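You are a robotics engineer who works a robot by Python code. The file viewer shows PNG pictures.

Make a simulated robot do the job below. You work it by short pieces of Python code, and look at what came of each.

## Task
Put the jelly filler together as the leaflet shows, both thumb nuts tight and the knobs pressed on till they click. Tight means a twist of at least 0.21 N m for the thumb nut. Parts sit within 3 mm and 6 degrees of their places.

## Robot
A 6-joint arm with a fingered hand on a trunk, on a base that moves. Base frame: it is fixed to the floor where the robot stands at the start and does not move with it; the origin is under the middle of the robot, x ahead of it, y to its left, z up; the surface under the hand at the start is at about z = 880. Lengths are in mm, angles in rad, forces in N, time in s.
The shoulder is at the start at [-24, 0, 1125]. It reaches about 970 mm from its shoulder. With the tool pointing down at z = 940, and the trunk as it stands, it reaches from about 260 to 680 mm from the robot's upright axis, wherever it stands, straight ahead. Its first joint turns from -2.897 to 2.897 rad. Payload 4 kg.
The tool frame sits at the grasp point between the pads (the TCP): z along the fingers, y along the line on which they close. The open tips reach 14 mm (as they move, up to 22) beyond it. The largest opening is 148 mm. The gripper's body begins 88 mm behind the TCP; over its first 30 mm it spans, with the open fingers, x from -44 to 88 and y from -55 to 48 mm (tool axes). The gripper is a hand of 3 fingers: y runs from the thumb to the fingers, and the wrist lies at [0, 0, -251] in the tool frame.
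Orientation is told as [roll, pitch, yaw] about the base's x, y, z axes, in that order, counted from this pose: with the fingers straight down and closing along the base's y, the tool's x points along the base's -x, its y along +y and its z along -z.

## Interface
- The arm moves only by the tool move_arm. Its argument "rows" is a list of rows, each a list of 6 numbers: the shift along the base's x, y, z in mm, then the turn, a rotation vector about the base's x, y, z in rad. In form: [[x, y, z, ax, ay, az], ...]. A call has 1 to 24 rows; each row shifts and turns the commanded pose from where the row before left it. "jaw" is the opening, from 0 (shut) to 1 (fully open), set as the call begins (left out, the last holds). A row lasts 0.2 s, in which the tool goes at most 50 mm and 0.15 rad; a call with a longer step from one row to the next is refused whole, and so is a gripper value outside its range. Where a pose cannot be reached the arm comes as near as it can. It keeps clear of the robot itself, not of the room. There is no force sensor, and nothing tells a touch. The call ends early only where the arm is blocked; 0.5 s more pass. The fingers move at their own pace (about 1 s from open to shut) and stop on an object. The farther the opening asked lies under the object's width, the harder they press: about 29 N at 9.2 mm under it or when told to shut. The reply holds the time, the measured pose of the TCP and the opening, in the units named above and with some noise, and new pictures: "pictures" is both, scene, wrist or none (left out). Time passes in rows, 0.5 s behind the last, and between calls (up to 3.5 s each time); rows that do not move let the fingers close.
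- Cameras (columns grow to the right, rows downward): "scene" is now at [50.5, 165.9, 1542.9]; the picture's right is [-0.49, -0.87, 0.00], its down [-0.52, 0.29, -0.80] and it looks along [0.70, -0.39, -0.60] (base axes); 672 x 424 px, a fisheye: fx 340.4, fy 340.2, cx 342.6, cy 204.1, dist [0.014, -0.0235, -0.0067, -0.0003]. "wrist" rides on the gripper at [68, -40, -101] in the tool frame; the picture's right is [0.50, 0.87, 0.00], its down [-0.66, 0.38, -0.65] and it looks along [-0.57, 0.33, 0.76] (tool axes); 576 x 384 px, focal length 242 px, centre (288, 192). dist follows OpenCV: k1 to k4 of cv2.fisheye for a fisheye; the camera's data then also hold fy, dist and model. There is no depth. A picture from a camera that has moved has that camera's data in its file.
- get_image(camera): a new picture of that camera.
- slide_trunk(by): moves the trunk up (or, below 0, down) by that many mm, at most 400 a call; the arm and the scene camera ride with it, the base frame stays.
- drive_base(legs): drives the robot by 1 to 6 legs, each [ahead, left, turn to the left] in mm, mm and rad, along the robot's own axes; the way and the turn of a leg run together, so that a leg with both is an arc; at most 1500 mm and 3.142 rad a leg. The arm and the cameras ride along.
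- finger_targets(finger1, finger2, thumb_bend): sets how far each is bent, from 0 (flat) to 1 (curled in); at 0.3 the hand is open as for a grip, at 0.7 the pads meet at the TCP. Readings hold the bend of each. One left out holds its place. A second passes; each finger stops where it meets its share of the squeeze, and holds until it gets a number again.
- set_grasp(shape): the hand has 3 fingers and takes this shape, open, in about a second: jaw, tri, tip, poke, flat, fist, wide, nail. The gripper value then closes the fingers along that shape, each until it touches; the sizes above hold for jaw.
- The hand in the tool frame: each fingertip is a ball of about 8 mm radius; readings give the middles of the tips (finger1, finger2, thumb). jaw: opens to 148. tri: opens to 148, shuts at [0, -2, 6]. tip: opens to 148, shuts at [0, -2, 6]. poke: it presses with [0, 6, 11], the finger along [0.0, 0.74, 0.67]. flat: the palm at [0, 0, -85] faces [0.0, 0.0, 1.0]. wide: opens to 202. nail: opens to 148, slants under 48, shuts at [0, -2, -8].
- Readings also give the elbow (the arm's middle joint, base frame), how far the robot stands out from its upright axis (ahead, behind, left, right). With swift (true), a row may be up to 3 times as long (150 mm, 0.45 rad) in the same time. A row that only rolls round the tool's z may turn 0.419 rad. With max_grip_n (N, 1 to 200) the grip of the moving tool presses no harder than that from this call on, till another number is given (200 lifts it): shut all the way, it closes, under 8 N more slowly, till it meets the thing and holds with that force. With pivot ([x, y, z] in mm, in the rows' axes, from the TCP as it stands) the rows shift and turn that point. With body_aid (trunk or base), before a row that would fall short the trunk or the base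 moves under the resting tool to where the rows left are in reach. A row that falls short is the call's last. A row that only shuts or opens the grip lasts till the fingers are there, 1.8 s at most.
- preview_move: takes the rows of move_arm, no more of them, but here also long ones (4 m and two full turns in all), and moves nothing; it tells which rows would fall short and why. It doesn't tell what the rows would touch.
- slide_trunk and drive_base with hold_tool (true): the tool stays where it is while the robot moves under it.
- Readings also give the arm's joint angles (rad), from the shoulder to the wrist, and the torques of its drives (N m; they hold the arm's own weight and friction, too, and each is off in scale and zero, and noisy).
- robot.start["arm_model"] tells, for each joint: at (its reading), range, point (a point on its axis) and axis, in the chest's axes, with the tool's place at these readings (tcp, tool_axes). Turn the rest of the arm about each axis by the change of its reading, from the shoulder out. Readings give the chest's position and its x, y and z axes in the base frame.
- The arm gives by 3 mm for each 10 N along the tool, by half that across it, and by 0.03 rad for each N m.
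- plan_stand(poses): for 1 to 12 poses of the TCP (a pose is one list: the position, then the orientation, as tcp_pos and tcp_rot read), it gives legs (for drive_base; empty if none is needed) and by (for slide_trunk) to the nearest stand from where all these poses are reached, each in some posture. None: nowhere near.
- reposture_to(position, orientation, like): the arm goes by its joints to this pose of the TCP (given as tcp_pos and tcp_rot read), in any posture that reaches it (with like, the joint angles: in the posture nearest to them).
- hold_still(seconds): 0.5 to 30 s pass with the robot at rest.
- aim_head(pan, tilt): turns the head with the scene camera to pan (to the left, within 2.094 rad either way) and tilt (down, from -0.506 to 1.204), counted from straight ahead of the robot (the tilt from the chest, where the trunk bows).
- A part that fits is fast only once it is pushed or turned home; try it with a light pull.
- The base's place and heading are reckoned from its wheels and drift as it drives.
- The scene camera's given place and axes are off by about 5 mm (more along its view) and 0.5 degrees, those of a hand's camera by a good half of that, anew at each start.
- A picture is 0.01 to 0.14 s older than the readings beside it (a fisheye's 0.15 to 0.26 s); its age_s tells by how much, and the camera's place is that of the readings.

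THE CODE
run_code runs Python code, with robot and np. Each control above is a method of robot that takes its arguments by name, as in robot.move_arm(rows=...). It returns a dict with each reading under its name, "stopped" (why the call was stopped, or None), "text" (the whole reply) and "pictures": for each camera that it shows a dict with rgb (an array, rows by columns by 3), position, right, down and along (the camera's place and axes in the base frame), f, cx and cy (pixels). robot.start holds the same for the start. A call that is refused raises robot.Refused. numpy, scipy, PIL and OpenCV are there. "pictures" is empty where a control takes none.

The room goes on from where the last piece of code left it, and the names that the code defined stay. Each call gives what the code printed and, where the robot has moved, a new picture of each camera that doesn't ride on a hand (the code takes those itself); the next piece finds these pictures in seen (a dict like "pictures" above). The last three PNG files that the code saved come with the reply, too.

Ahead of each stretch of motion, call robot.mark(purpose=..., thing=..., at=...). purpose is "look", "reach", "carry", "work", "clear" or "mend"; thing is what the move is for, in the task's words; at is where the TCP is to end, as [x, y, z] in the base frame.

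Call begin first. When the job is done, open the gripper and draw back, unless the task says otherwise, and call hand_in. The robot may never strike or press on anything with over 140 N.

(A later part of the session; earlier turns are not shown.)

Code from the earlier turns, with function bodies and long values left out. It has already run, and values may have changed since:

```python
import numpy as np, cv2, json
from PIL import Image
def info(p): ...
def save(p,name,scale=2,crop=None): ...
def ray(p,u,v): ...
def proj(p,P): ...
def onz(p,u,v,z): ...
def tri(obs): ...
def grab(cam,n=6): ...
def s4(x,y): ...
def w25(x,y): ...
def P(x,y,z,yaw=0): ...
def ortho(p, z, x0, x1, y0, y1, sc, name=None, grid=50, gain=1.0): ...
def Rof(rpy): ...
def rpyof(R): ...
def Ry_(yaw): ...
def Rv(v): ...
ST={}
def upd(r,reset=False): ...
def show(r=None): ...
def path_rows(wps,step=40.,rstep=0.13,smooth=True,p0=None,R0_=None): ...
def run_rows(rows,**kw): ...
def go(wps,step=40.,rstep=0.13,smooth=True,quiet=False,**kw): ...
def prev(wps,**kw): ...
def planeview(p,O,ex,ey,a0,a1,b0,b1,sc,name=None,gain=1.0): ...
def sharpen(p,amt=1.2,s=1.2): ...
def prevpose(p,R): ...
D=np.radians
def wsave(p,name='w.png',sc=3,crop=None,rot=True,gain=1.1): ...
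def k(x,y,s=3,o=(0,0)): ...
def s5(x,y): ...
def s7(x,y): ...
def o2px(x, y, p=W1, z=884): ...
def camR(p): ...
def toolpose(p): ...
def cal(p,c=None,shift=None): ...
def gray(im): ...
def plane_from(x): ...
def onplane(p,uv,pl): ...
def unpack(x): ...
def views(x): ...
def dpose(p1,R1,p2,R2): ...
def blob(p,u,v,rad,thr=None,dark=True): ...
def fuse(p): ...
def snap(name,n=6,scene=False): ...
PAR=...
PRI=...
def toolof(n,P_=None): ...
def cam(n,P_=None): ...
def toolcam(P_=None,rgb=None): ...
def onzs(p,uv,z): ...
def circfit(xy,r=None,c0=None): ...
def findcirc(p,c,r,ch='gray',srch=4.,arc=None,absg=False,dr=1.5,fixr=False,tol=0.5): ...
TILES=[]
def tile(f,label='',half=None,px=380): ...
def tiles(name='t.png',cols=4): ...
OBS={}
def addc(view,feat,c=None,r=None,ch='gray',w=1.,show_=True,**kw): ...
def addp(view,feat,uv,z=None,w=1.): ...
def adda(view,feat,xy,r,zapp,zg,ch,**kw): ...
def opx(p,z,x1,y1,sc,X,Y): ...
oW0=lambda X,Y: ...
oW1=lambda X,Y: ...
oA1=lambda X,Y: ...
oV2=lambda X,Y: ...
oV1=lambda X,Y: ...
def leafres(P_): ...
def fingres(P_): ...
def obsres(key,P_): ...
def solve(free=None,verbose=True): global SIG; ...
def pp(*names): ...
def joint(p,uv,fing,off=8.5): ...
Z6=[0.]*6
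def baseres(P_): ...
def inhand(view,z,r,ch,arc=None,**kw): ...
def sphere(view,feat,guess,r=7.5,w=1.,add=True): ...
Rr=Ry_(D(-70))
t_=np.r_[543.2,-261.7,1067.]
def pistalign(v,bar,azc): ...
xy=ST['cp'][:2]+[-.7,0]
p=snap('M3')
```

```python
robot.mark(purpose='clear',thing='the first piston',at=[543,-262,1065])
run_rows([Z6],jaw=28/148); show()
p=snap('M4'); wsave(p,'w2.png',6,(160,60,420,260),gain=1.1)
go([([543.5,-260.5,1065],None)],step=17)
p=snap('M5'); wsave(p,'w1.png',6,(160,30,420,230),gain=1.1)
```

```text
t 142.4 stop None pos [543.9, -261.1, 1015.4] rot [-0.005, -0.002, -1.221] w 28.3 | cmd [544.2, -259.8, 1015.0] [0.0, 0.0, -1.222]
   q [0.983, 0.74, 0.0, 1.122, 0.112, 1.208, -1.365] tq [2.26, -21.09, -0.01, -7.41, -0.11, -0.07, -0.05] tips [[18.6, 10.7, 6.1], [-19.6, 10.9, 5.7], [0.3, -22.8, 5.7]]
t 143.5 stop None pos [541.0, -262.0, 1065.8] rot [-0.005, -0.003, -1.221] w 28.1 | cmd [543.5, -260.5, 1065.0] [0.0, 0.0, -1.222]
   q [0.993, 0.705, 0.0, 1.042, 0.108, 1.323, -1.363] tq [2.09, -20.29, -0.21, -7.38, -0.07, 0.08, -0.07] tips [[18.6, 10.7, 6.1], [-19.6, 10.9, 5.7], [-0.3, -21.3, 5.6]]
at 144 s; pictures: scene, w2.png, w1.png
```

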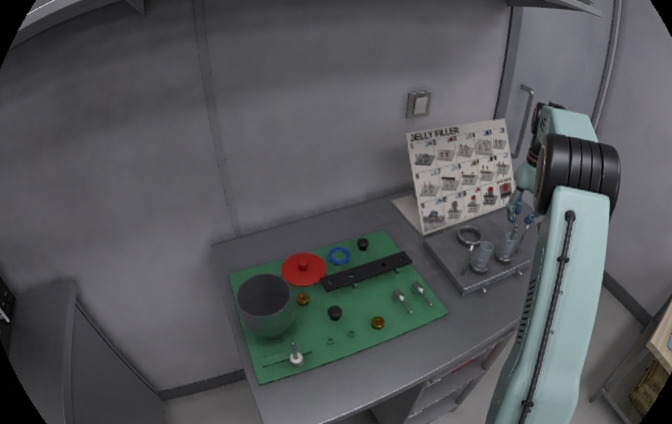

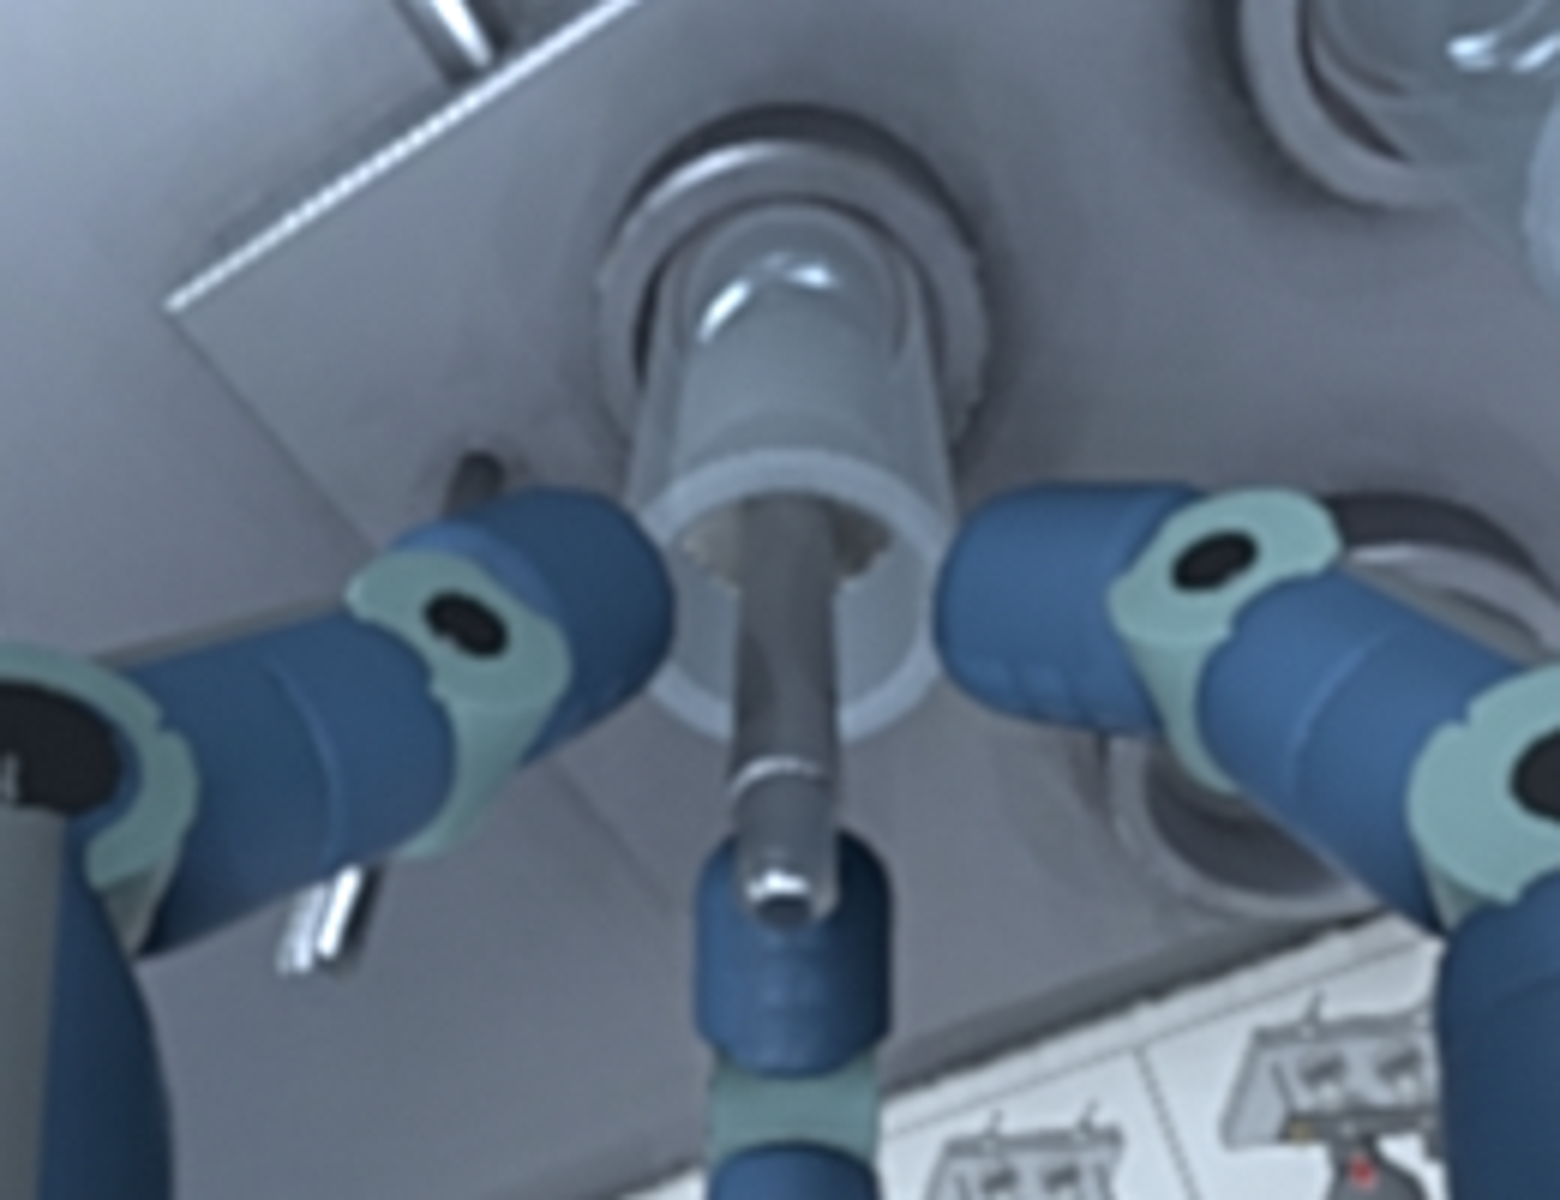

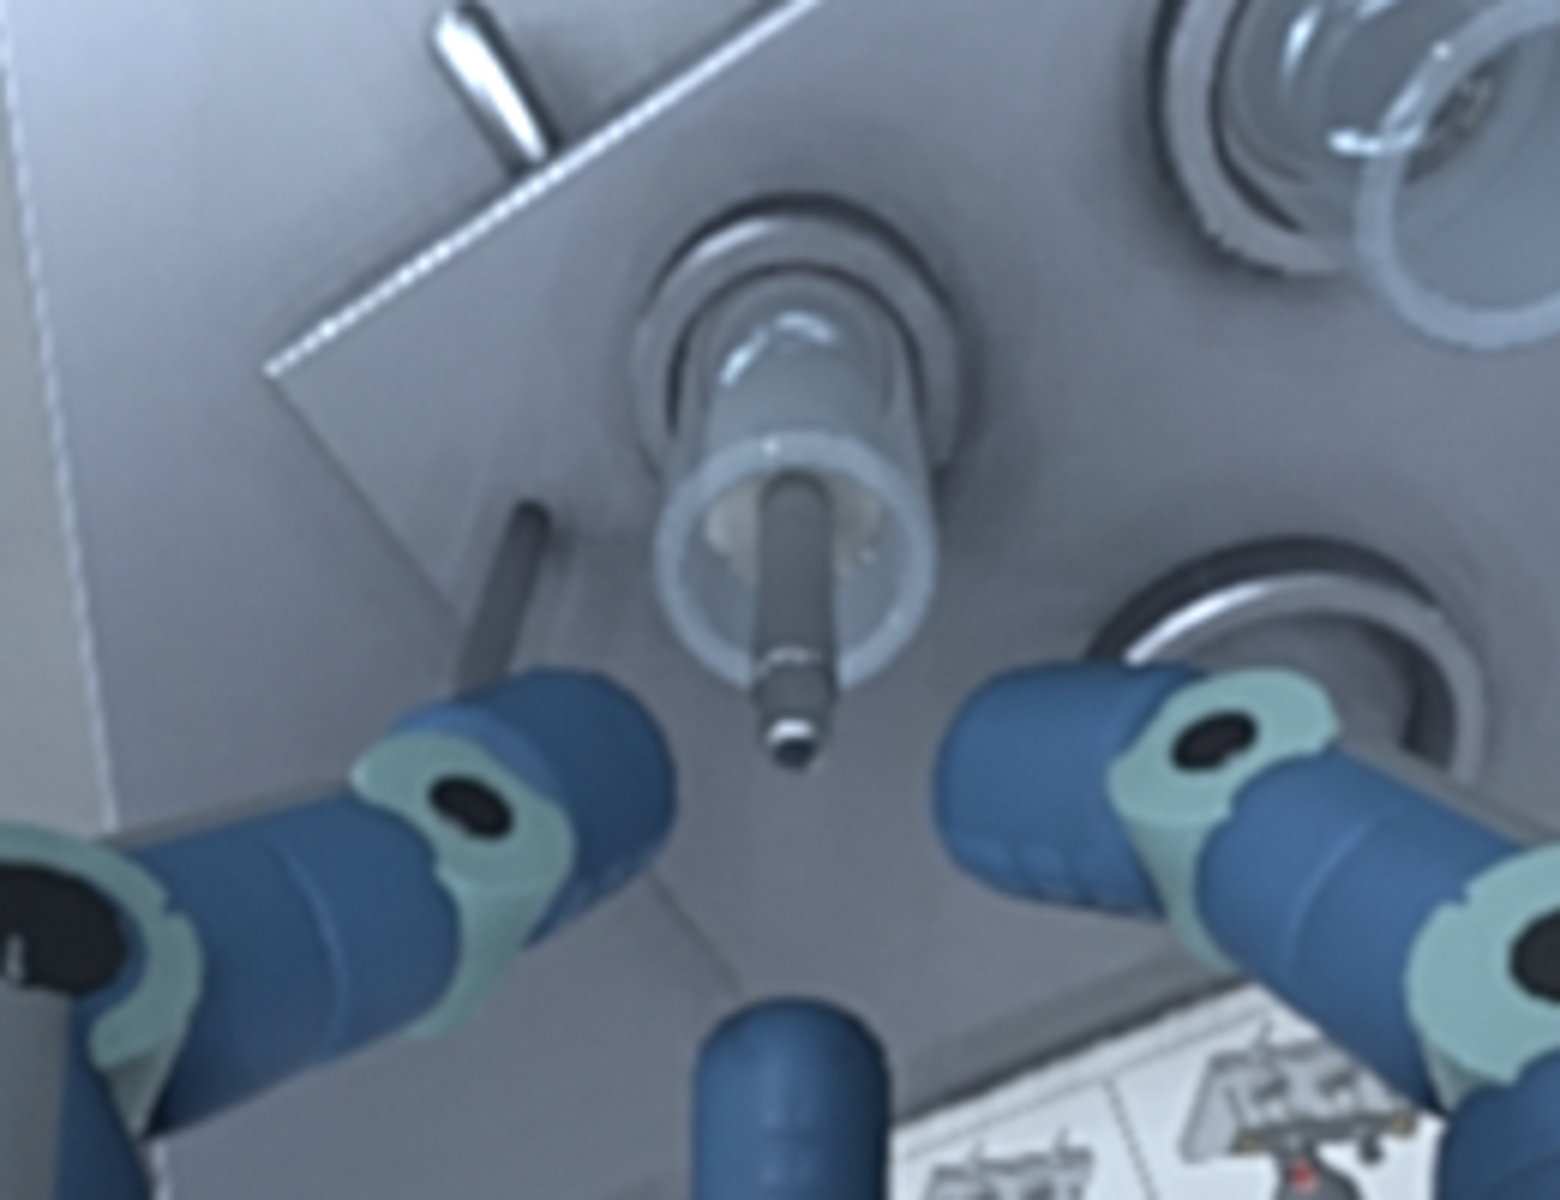

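```python
addp('M4','rodR',k(785,903,6,(160,60)),z=1030.5); addp('M5','rodR',k(793,750,6,(160,30))); PRI['rodR']=(np.r_[542.3,-262.3,1030.4],np.array([20,20,.7]))
for v in('M4','M5'): addc(v,'barR',ch='gray',srch=2,dr=.5,arc=[(60,220)],show_=False,w=.6)
addc('M5','sH',ch='dark',srch=3,arc=[(110,230)],show_=False,w=.6)
c=onz(cam('W1'),*oW1(320,918),914); print(c, onz(cam('W1'),*oW1(250,850),976))
robot.mark(purpose='reach',thing='the second piston',at=[c[0],c[1],962])
go([([550,100,1065],Ry_(D(-80))),([c[0],c[1]-15,1045],Ry_(D(-87))),([c[0]+1,c[1]+1,1008],None,18)],step=45)
p=snap('L4'); wsave(p,'w1.png',5,(130,20,450,260),gain=1.2)
addc('L4','ph1',c,13.2,'gray',srch=5,dr=.5,arc=[(-25,270)]); PRI['ph1']=(np.r_[c[:2],914.1,13.2],np.array([50,50,.6,.2])); solve(); pp('ph1','rodR'); TILES.clear()
print(toolof('L4')[0]-ST['cp'])
```

```text
[568.  338.7 914. ] [569.4 339.3 976. ]
t 147.5 stop None pos [569.5, 338.0, 1007.9] rot [-0.001, -0.002, -1.516] w 28.1 | cmd [569.0, 339.7, 1008.0] [0.0, 0.0, -1.518]
   q [-0.216, 0.127, 0.0, 2.105, -0.044, 0.78, 0.192] tq [0.13, -11.47, -0.14, -5.89, 0.01, -0.15, -0.04] tips [[18.6, 10.7, 6.1], [-19.6, 10.9, 5.7], [-0.3, -21.3, 5.6]]
cost 157.5 worst [(1.0, ('V2', 'pist2top')), (0.7, ('W1', 'pist2top')), (0.7, ('V2', 'plFR')), (0.7, ('B5', 'bh3'))]
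ph1       [570.49, 338.93, 914.05, 13.12] +- [0.6, 0.6, 0.6, 0.1]
rodR      [543.22, -263.43, 1030.44] +- [0.6, 0.6, 0.7]
[ 0.1 -1.2 -0.1]
at 148 s; pictures: scene, w1.png
```

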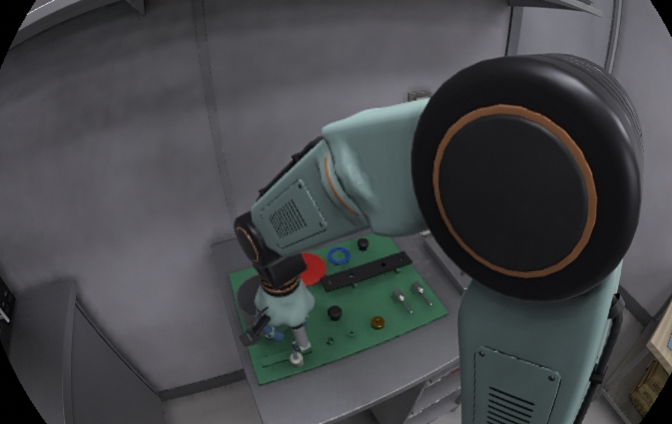

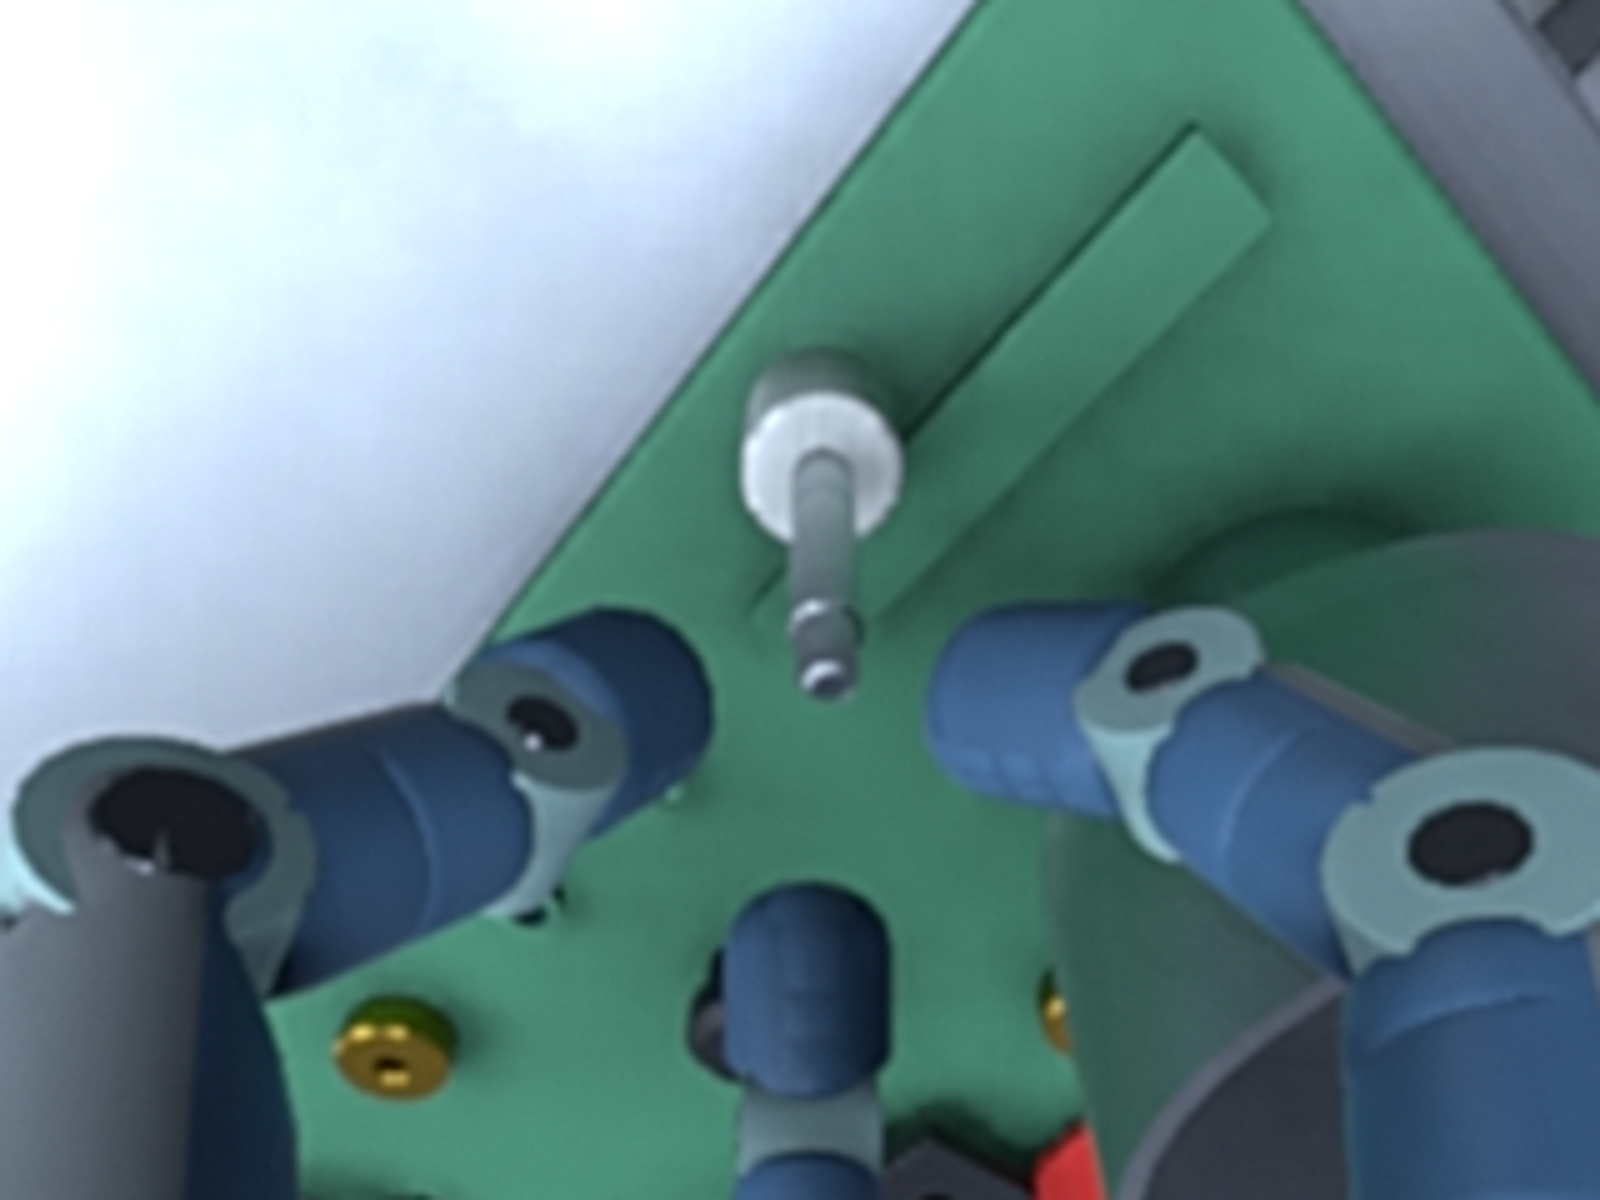

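```python
go([([570.7,340.0,980],None,14),([570.7,340.0,962],None,9)],smooth=False)
run_rows([Z6],jaw=3/148); show()
robot.mark(purpose='carry',thing='the second piston',at=[557,-173.4,1016])
go([([570.7,340.0,970],None,8),([570.7,340.0,1010],None,20)],smooth=False)
p=snap('L5'); f=inhand('L5',48,13.2,'gray',srch=4,dr=.5,arc=[(-50,110)],fixr=True); print(f['tool']); TILES.clear()
Rl=Ry_(D(-128)); t_=np.r_[558.2,-172.2,1067.]-Rl@np.r_[np.clip(f['tool'][:2],-2,2),0]
go([([565,280,1050],Ry_(D(-91))),([560,-60,1105],Ry_(D(-119))),([558.2,-165,1103],Rl,35),(t_+[0,0,16],Rl,20),(t_,None,8)],step=44)
p=snap('M6'); wsave(p,'w1.png',7,(180,30,400,240),gain=1.1); print(toolof('M6')[0]); pistalign('M6','barL',82)
```

```text
t 148.9 stop None pos [568.8, 339.6, 961.6] rot [-0.001, -0.002, -1.516] w 28.1 | cmd [570.7, 340.0, 962.0] [0.0, 0.0, -1.518]
   q [-0.213, 0.216, 0.0, 2.143, -0.049, 0.654, 0.195] tq [-0.62, -12.23, -0.04, -5.19, -0.08, -0.14, -0.06] tips [[18.6, 10.7, 6.1], [-19.6, 10.9, 5.7], [-0.3, -21.3, 5.6]]
t 150.4 stop None pos [568.6, 339.6, 961.8] rot [-0.001, -0.002, -1.516] w 7.7 | cmd [570.7, 340.0, 962.0] [0.0, 0.0, -1.518]
   q [-0.213, 0.215, 0.0, 2.143, -0.049, 0.654, 0.195] tq [-0.67, -12.11, 0.03, -5.51, -0.05, -0.04, -0.09] tips [[8.7, 5.1, 5.0], [-9.4, 4.8, 4.9], [-0.5, -8.9, 4.9]]
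t 151.5 stop None pos [568.9, 340.3, 1010.8] rot [-0.001, -0.002, -1.515] w 7.1 | cmd [570.7, 340.0, 1010.0] [0.0, 0.0, -1.518]
   q [-0.218, 0.126, 0.0, 2.1, -0.042, 0.787, 0.192] tq [-0.62, -10.9, -0.17, -6.55, -0.07, -0.02, -0.06] tips [[8.7, 5.1, 5.0], [-9.4, 4.8, 4.9], [-0.5, -8.9, 4.9]]
[-0.9  1.  48. ]
t 155.5 stop None pos [557.0, -172.2, 1068.0] rot [-0.002, -0.003, -2.234] w 7.2 | cmd [558.0, -170.9, 1067.0] [0.0, 0.0, -2.234]
   q [0.883, 0.504, 0.0, 1.374, 0.106, 1.182, -0.255] tq [1.43, -18.97, 0.06, -7.32, -0.07, -0.09, -0.07] tips [[8.7, 5.1, 5.0], [-9.4, 4.8, 4.9], [-0.5, -8.9, 4.9]]
[ 556.9 -171.5 1068.1]
[ 555.6 -174.3  990. ] [ 556.  -173.9  990. ] [ 557.1 -173.  1020.4] [ 553.6 -175.7  998.1]
at 156 s; pictures: scene, w1.png, t.png
```

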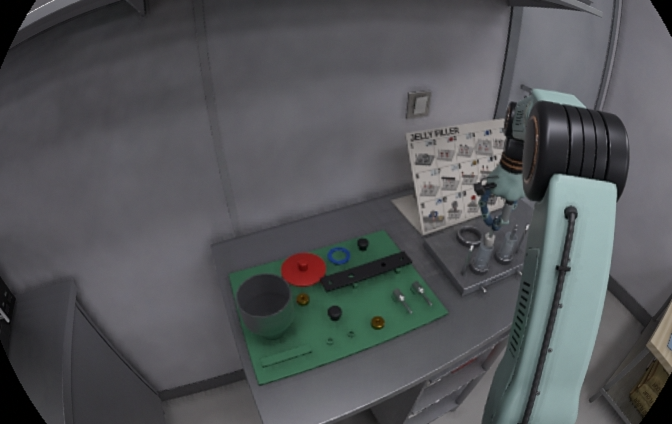

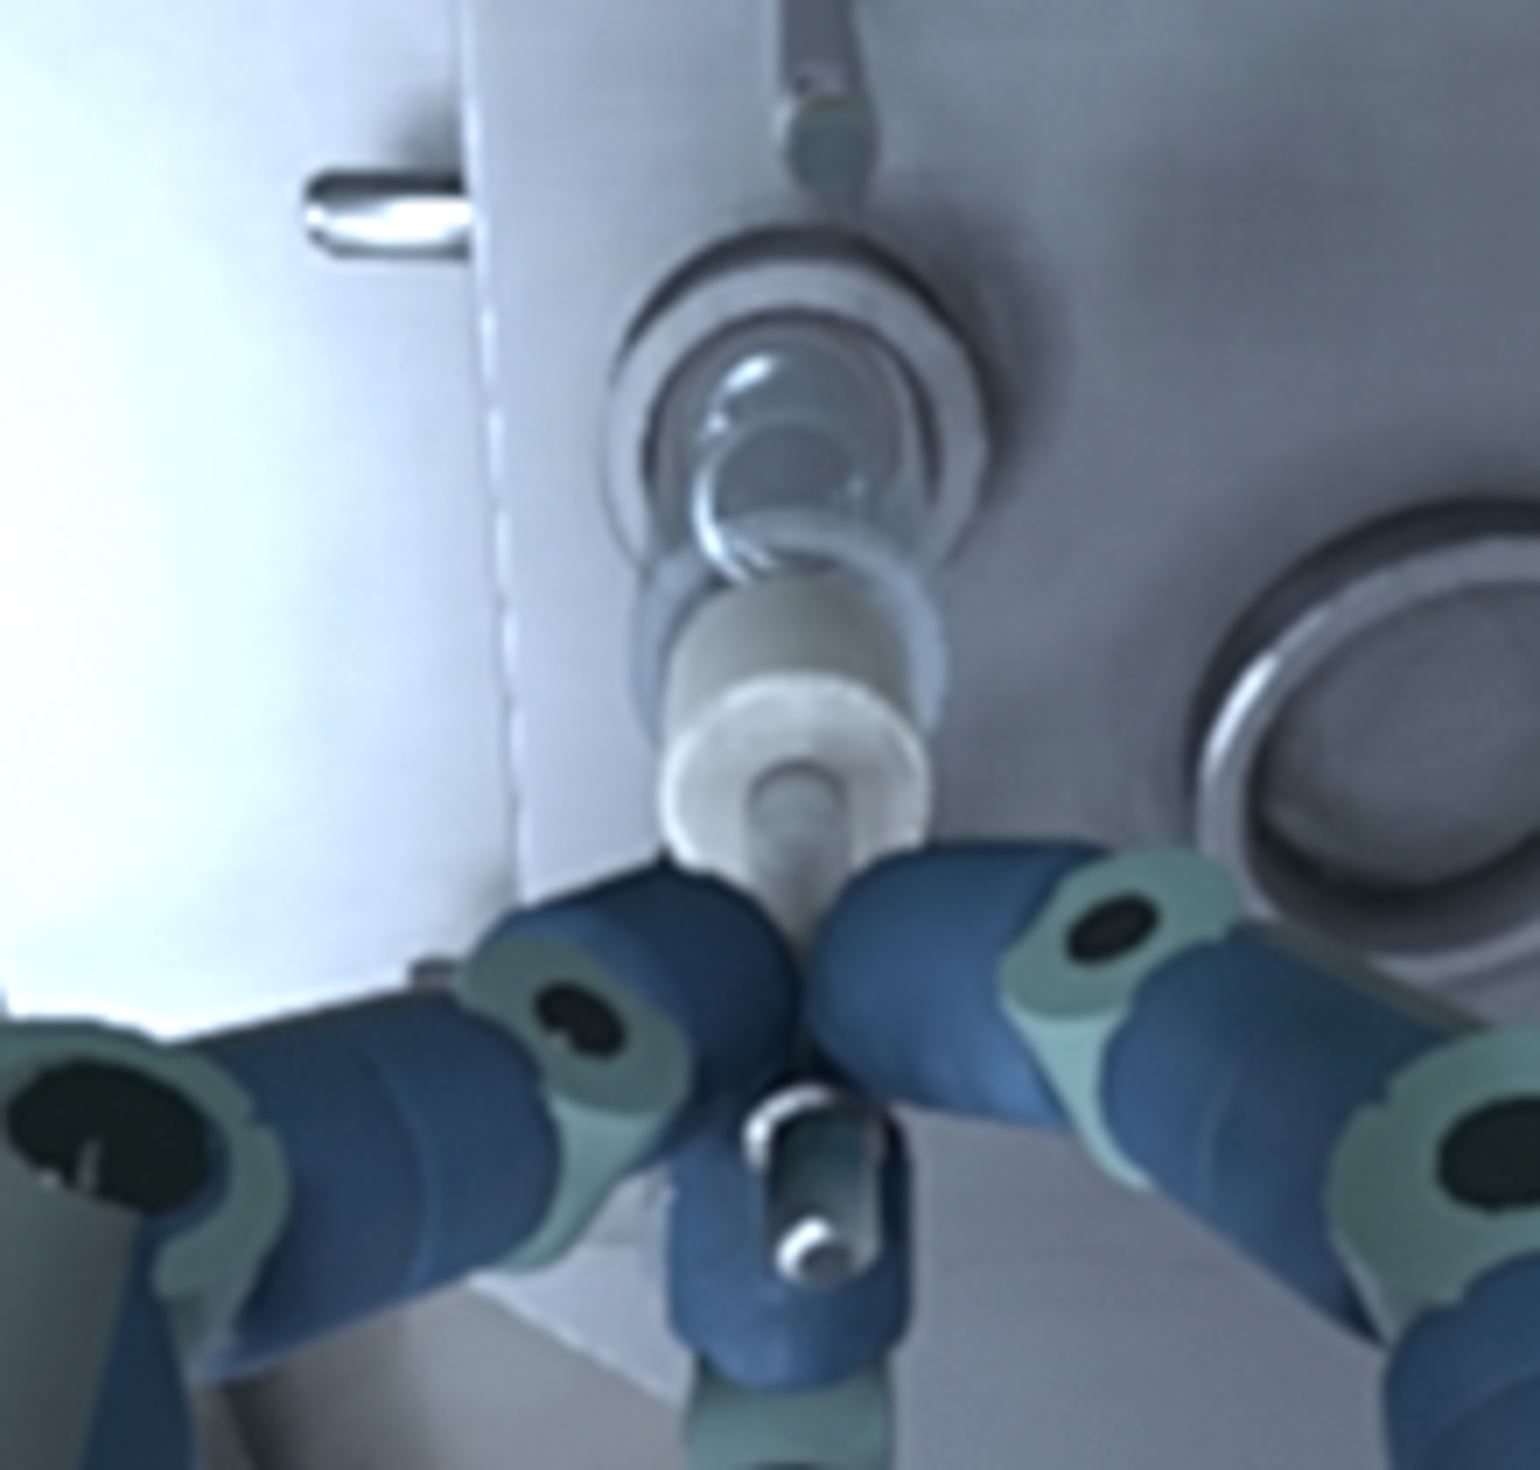

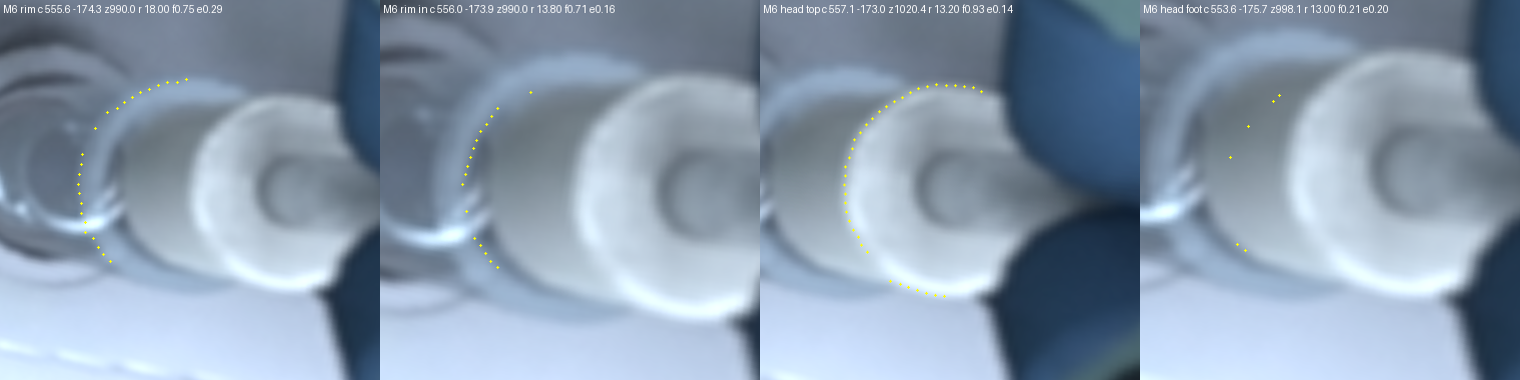

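```python
import inspect
robot.mark(purpose='carry',thing='piston into the left barrel',at=[556.5,-173,1016])
show()
go([([557.3,-171.7,1065.5],None),([557.3,-171.7,1053],None,2.5)],smooth=False)
p=snap('M7'); wsave(p,'w.png',2)
```

```text
t 155.5 stop None pos [557.0, -172.2, 1068.0] rot [-0.002, -0.003, -2.234] w 7.2 | cmd [558.0, -170.9, 1067.0] [0.0, 0.0, -2.234]
   q [0.883, 0.504, 0.0, 1.374, 0.106, 1.182, -0.255] tq [1.43, -18.97, 0.06, -7.32, -0.07, -0.09, -0.07] tips [[8.7, 5.1, 5.0], [-9.4, 4.8, 4.9], [-0.5, -8.9, 4.9]]
t 157.2 stop None pos [556.3, -172.2, 1054.4] rot [0.0, -0.003, -2.234] w 7.3 | cmd [557.3, -171.7, 1053.0] [0.0, 0.0, -2.234]
   q [0.881, 0.515, 0.0, 1.398, 0.108, 1.147, -0.258] tq [1.65, -18.27, -0.22, -7.17, -0.08, -0.08, -0.04] tips [[8.7, 5.1, 5.0], [-9.4, 4.8, 4.9], [-0.5, -8.9, 4.9]]
at 157 s; pictures: scene, w.png
```

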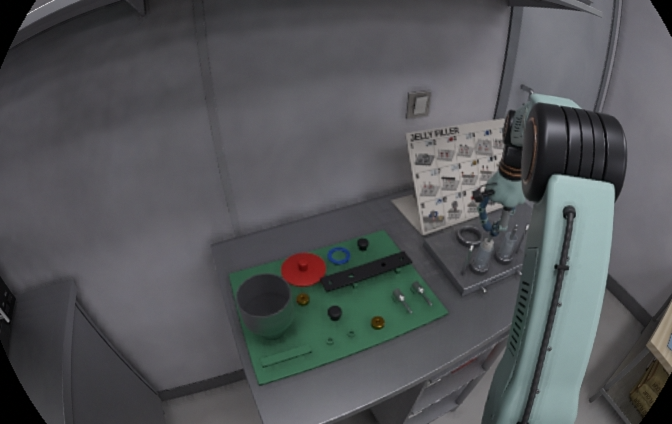

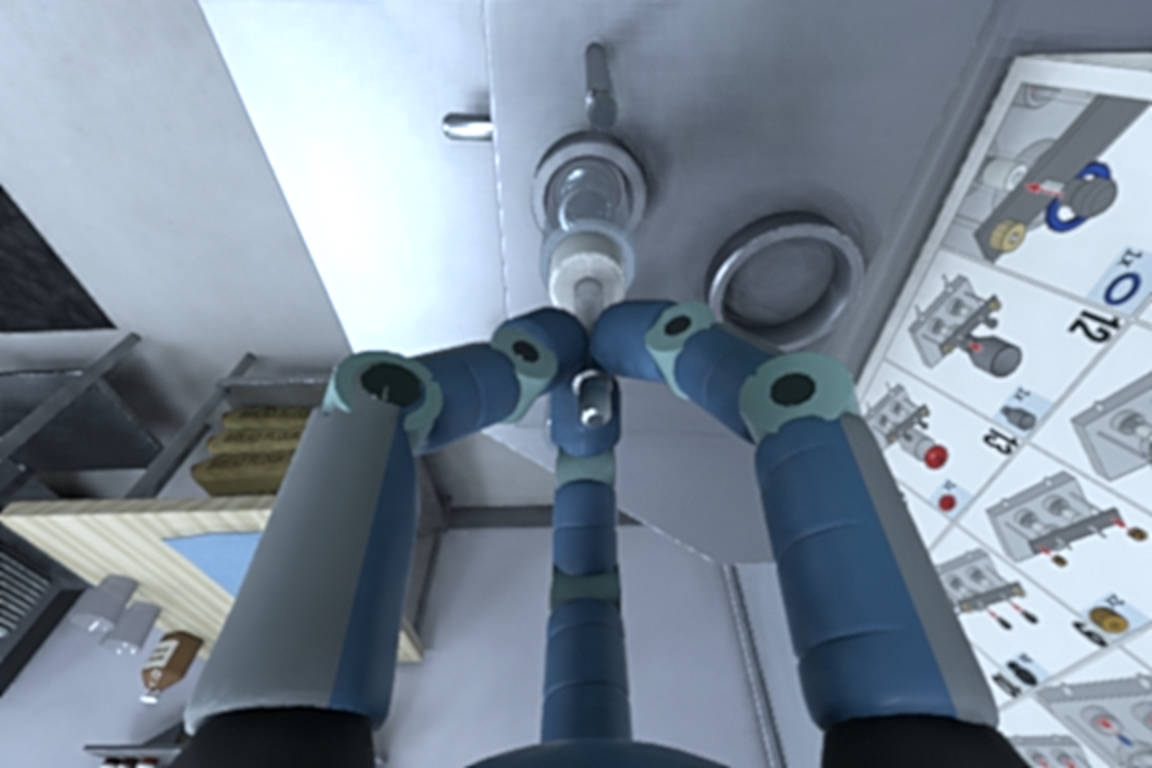

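```python
go([([557.3,-171.7,1022],None,10),([557.3,-171.7,1015],None,4)],smooth=False)
p=snap('M8'); wsave(p,'w.png',3,crop=(180,40,420,260))
```

```text
t 158.8 stop None pos [558.0, -173.4, 1016.4] rot [0.004, -0.003, -2.233] w 7.8 | cmd [557.3, -171.7, 1015.0] [0.0, 0.0, -2.234]
   q [0.874, 0.553, 0.0, 1.442, 0.113, 1.061, -0.26] tq [1.25, -16.32, -0.22, -5.85, 0.0, -0.13, -0.08] tips [[8.7, 5.1, 5.0], [-9.4, 4.8, 4.9], [0.2, -8.2, 4.9]]
at 159 s; pictures: scene, w.png
```

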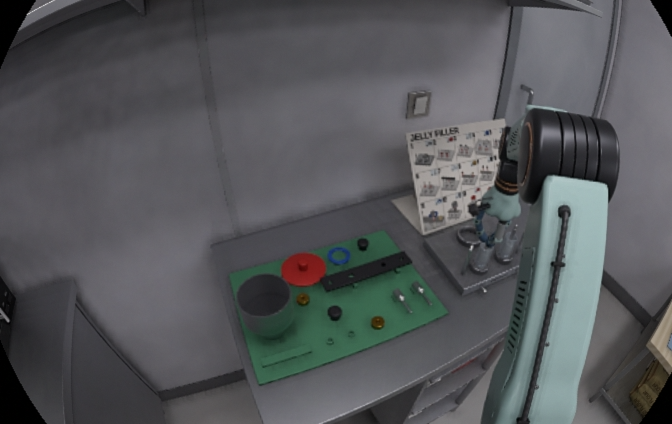

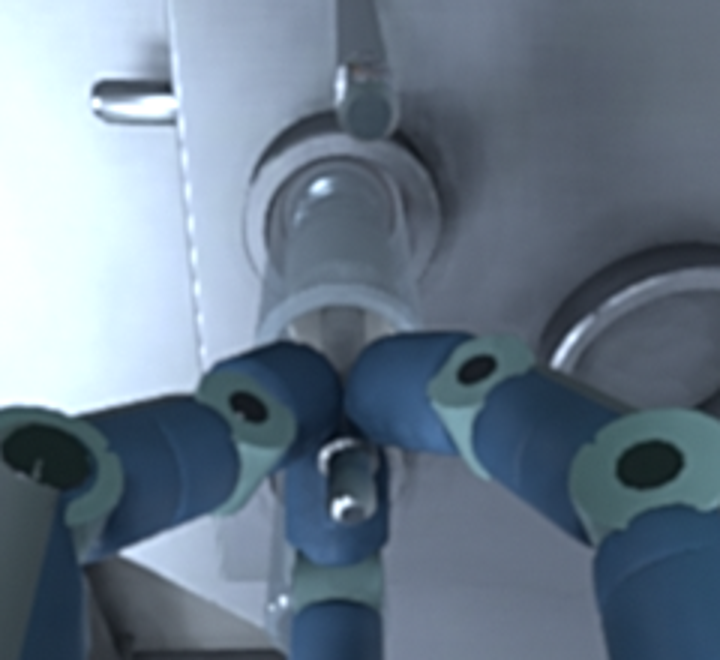

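```python
robot.mark(purpose='clear',thing='piston',at=[557,-172,1075])
go([([557.3,-171.7,1015],None)],smooth=False,jaw=28/148,quiet=True)
go([([557.3,-171.7,1035],None,10),([557.3,-171.7,1075],None,25)],smooth=False)
p=snap('M9'); wsave(p,'w.png',2)
ims=[ortho(cam(v),908.6,660,760,-70,220,3,grid=50,gain=1.5) for v in ['D1','L1','H4','A1']]
big=Image.new('RGB',(ims[0].width,sum(i.height for i in ims)))
for i,im in enumerate(ims): big.paste(im,(0,i*im.height))
big.save('o.png')
for v in ['D1','L1','H4','A1']: print(v,cam(v)['position'].round(0))
```

```text
t 161.2 stop None pos [556.7, -172.2, 1076.3] rot [0.002, -0.003, -2.233] w 27.7 | cmd [557.3, -171.7, 1075.0] [0.0, 0.0, -2.234]
   q [0.887, 0.497, 0.0, 1.36, 0.106, 1.201, -0.255] tq [1.5, -17.32, -0.16, -7.27, -0.13, 0.04, 0.0] tips [[19.4, 10.8, 5.1], [-18.8, 11.7, 6.3], [-0.2, -21.9, 6.0]]
D1 [ 539.  124. 1109.]
L1 [ 566.   11. 1103.]
H4 [ 481. -206. 1144.]
A1 [ 615.  245. 1097.]
at 161 s; pictures: scene, w.png, o.png
```

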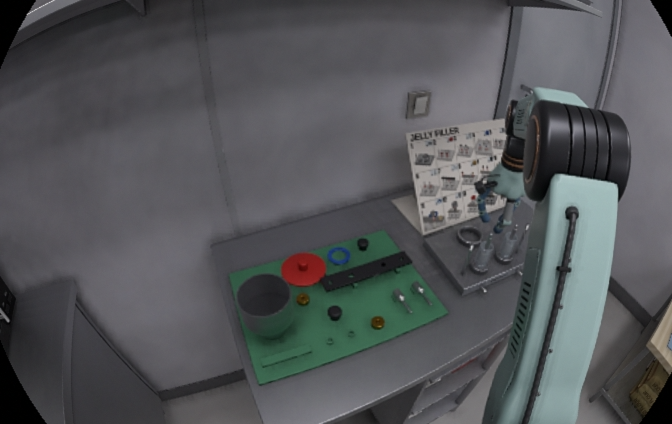

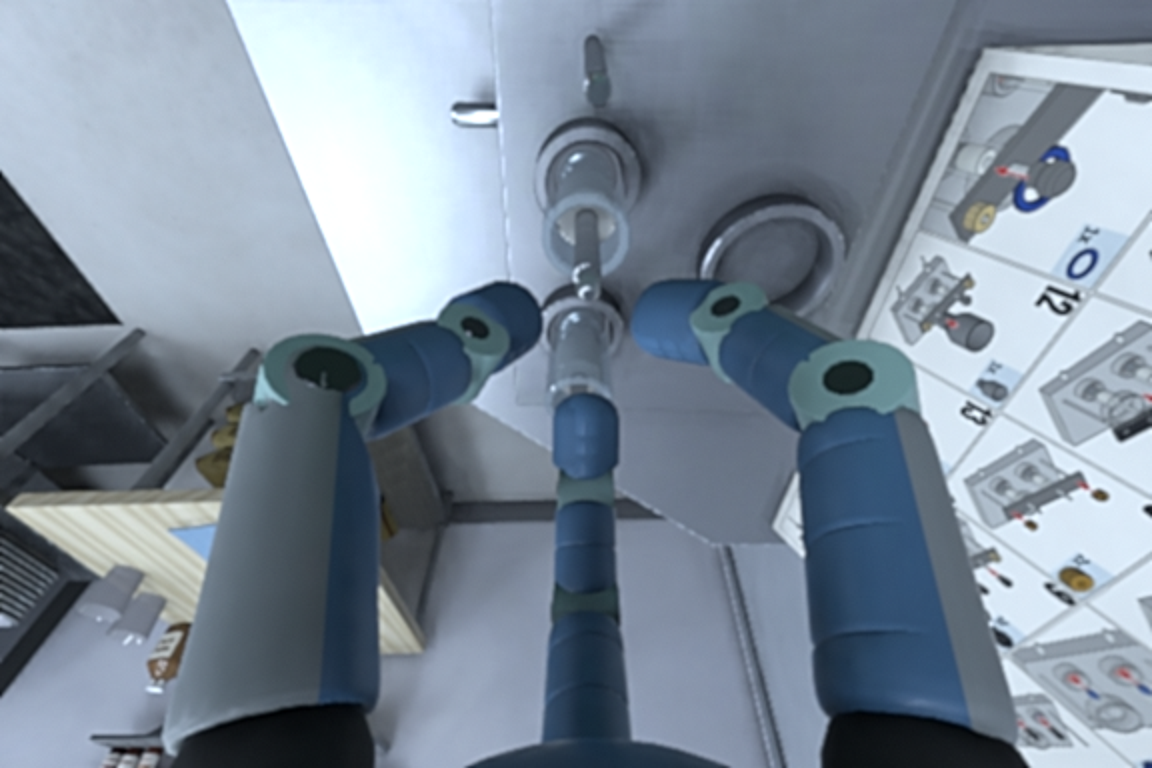

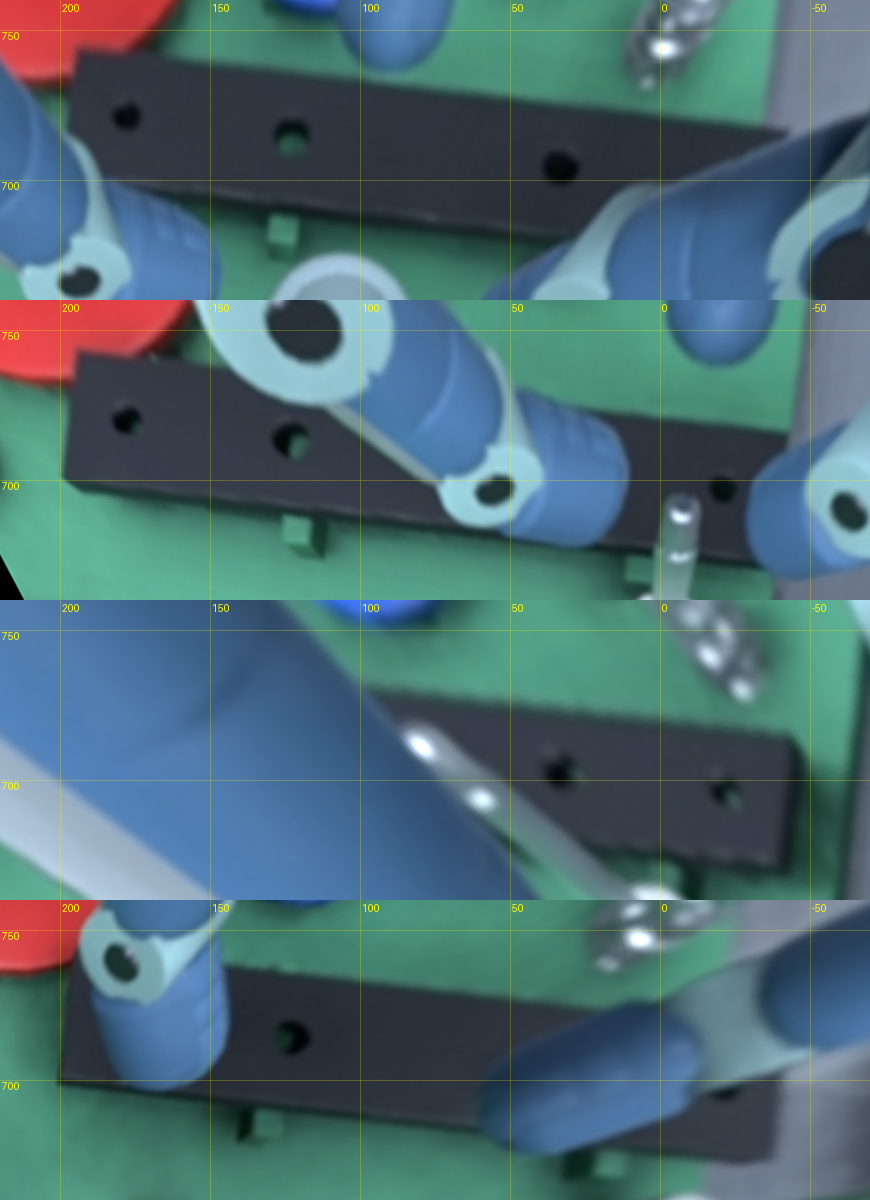

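```python
p=cam('M9'); wsave(p,'w.png',6,crop=(250,5,340,165),gain=1.2)
for n in ['pLtop','pRtop','rodR','barL','barR','sL','sR','bh1','bh2','bh3','bh4']: print(n,PAR[n].round(2),SIG[n].round(2) if n in SIG else '')
print(proj(p,np.array([[556.9,-173.4,1030.4],PAR['pLtop'][:3]])))
print([k_ for k_ in OBS if k_[1] in('pLtop','pRtop','rodR')])
```

```text
pLtop [ 566.7 -119.2 1015.7] [0.3 0.3 0.8]
pRtop [ 533.5 -316.6 1015.6] [0.5 0.7 0.8]
rodR [ 543.2 -263.4 1030.4] [0.6 0.6 0.7]
barL [ 556.9 -173.4  989.6   17.9] [0.3 0.3 0.7 0.1]
barR [ 542.3 -262.4  990.2   17.9] [0.4 0.4 0.8 0.1]
sL [ 557.5 -173.5  928.9   20.6] [0.2 0.2 0.6 0.1]
sR [ 542.6 -262.3  928.9   20.6] [0.3 0.3 0.6 0.1]
bh1 [720.6 177.5 908.8] [0.9 0.7 1. ]
bh2 [714.3 122.9 908.3] [0.6 0.7 0.8]
bh3 [703.7  33.1 908.5] [0.5 0.5 1. ]
bh4 [697.5 -21.4 908.9] [0.5 0.4 1.1]
[[293.3 144.3]
 [298.8  45.8]]
[('V1', 'pLtop'), ('V2', 'pLtop'), ('B1', 'pRtop'), ('V1', 'pRtop'), ('B5', 'pLtop'), ('E4', 'pLtop'), ('E5', 'pLtop'), ('M4', 'rodR'), ('M5', 'rodR')]
at 161 s; pictures: w.png
```

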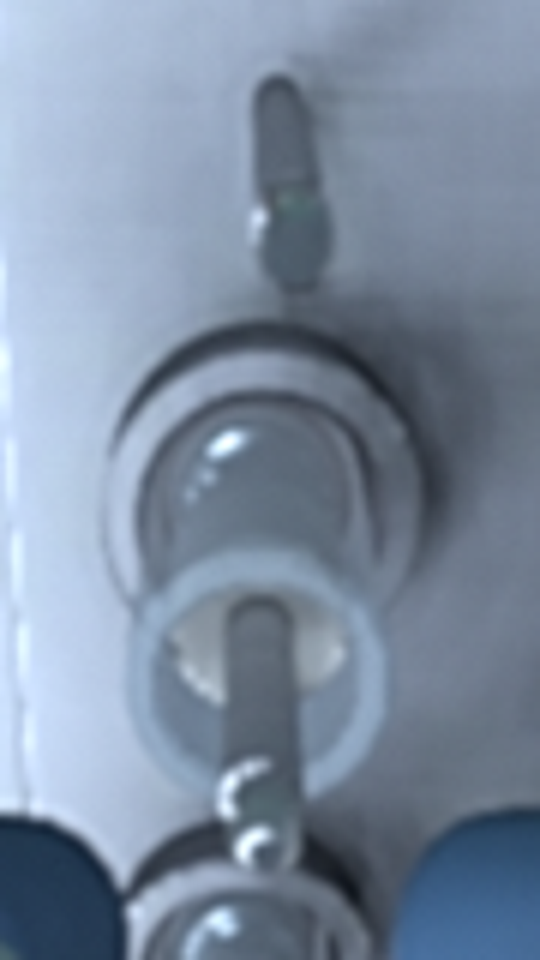

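```python
addp('M9','rodL',(294.3,146.0),z=1030.4); PRI['rodL']=(np.array([556.9,-173.4,1030.4]),np.array([1.5,1.5,.7]))
addp('M9','pLtop',(299.3,46.5))
robot.mark(purpose='reach',thing='bridge',at=[717,62,910])
Rb=Ry_(D(-96.7))
go([([610,-90,1075],Ry_(D(-118))),([700,35,1010],Ry_(D(-100))),([717.2,61.9,965],Rb)],jaw=84/148)
p=snap('N1'); wsave(p,'w.png',2,gain=1.4)
ortho(p,908.6,660,770,-70,220,4,'o.png',grid=50,gain=1.6)
```

```text
t 163.7 stop None pos [717.2, 61.6, 965.8] rot [-0.001, -0.003, -1.696] w 83.5 | cmd [717.2, 61.9, 965.0] [0.0, 0.0, -1.688]
   q [0.358, 0.581, 0.0, 1.482, 0.054, 0.955, -0.262] tq [1.29, -19.37, -0.17, -6.49, 0.01, -0.11, -0.09] tips [[43.4, 24.2, 6.3], [-43.9, 25.1, 6.0], [0.4, -50.2, 5.4]]
at 164 s; pictures: scene, w.png, o.png
```

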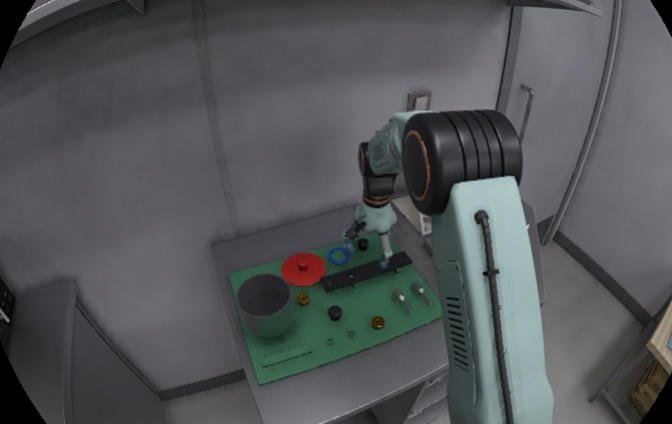

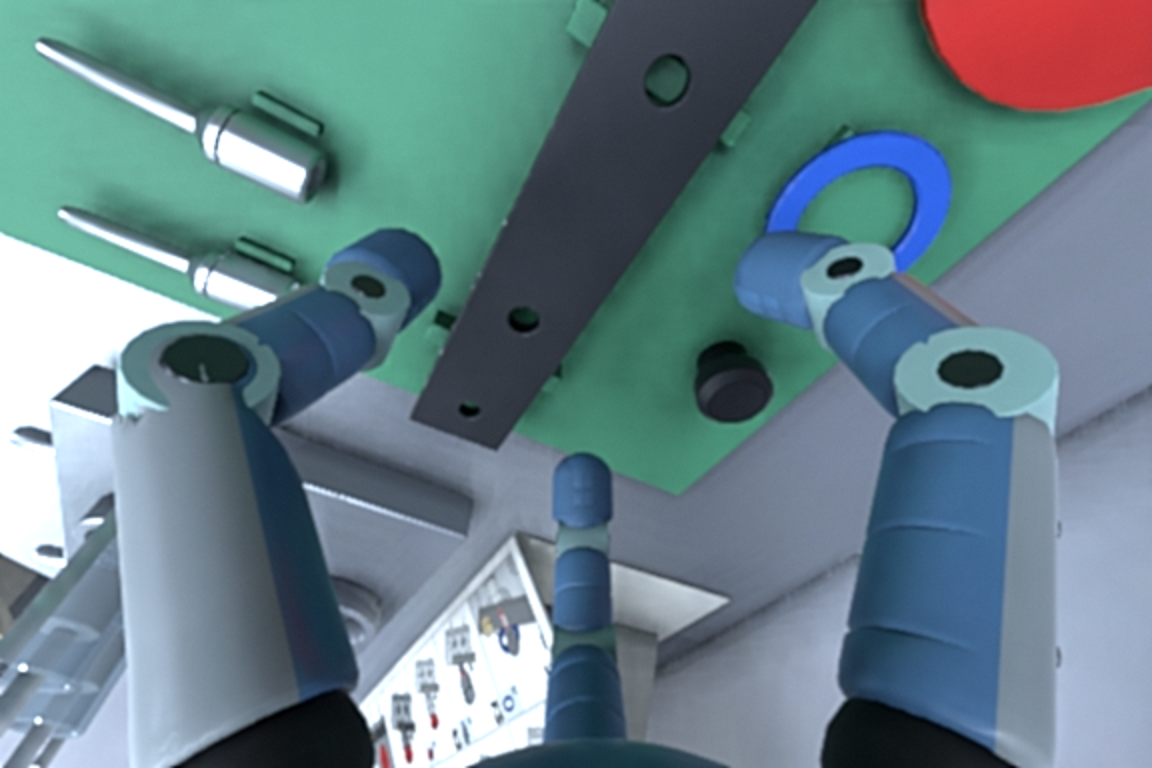

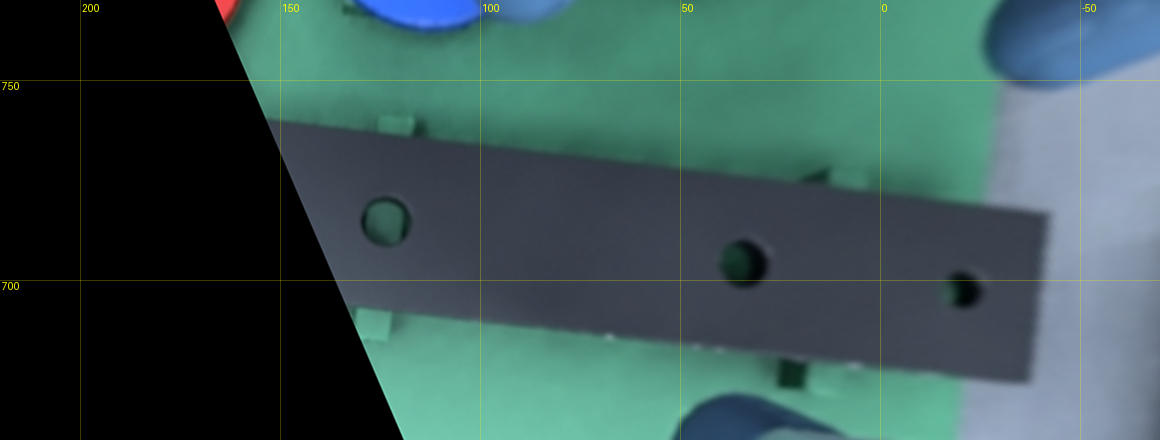

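```python
for nm,r_ in [('bh2',6.25),('bh3',6.25),('bh4',5)]:
    f=findcirc(p,PAR[nm][:3],r_,'gray',srch=2,absg=True); tile(f,nm)
tiles()
go([([717.2,62.2,925],Ry_(D(-96.4)),20),([717.2,62.2,909.5],None,8)],smooth=False)
go([([717.2,62.2,909.5],None)],smooth=False,jaw=53/148)
p=snap('N2'); wsave(p,'w.png',2,gain=1.4)
```

```text
t 165.1 stop None pos [715.8, 60.7, 911.0] rot [-0.002, -0.002, -1.684] w 83.5 | cmd [717.2, 62.2, 909.5] [0.0, 0.0, -1.682]
   q [0.354, 0.661, 0.0, 1.513, 0.059, 0.841, -0.274] tq [0.84, -19.87, -0.02, -6.14, -0.09, -0.13, -0.1] tips [[43.4, 24.2, 6.3], [-43.9, 25.1, 6.0], [0.4, -50.2, 5.4]]
t 166.2 stop None pos [715.7, 60.8, 910.8] rot [-0.002, -0.002, -1.684] w 51.4 | cmd [717.2, 62.2, 909.5] [0.0, 0.0, -1.682]
   q [0.354, 0.661, 0.0, 1.515, 0.059, 0.841, -0.276] tq [0.8, -20.03, -0.06, -6.55, -0.15, -0.1, -0.04] tips [[12.7, 15.8, 0.0], [-13.0, 16.1, 0.2], [0.1, -37.5, 5.7]]
at 166 s; pictures: scene, t.png, w.png
```

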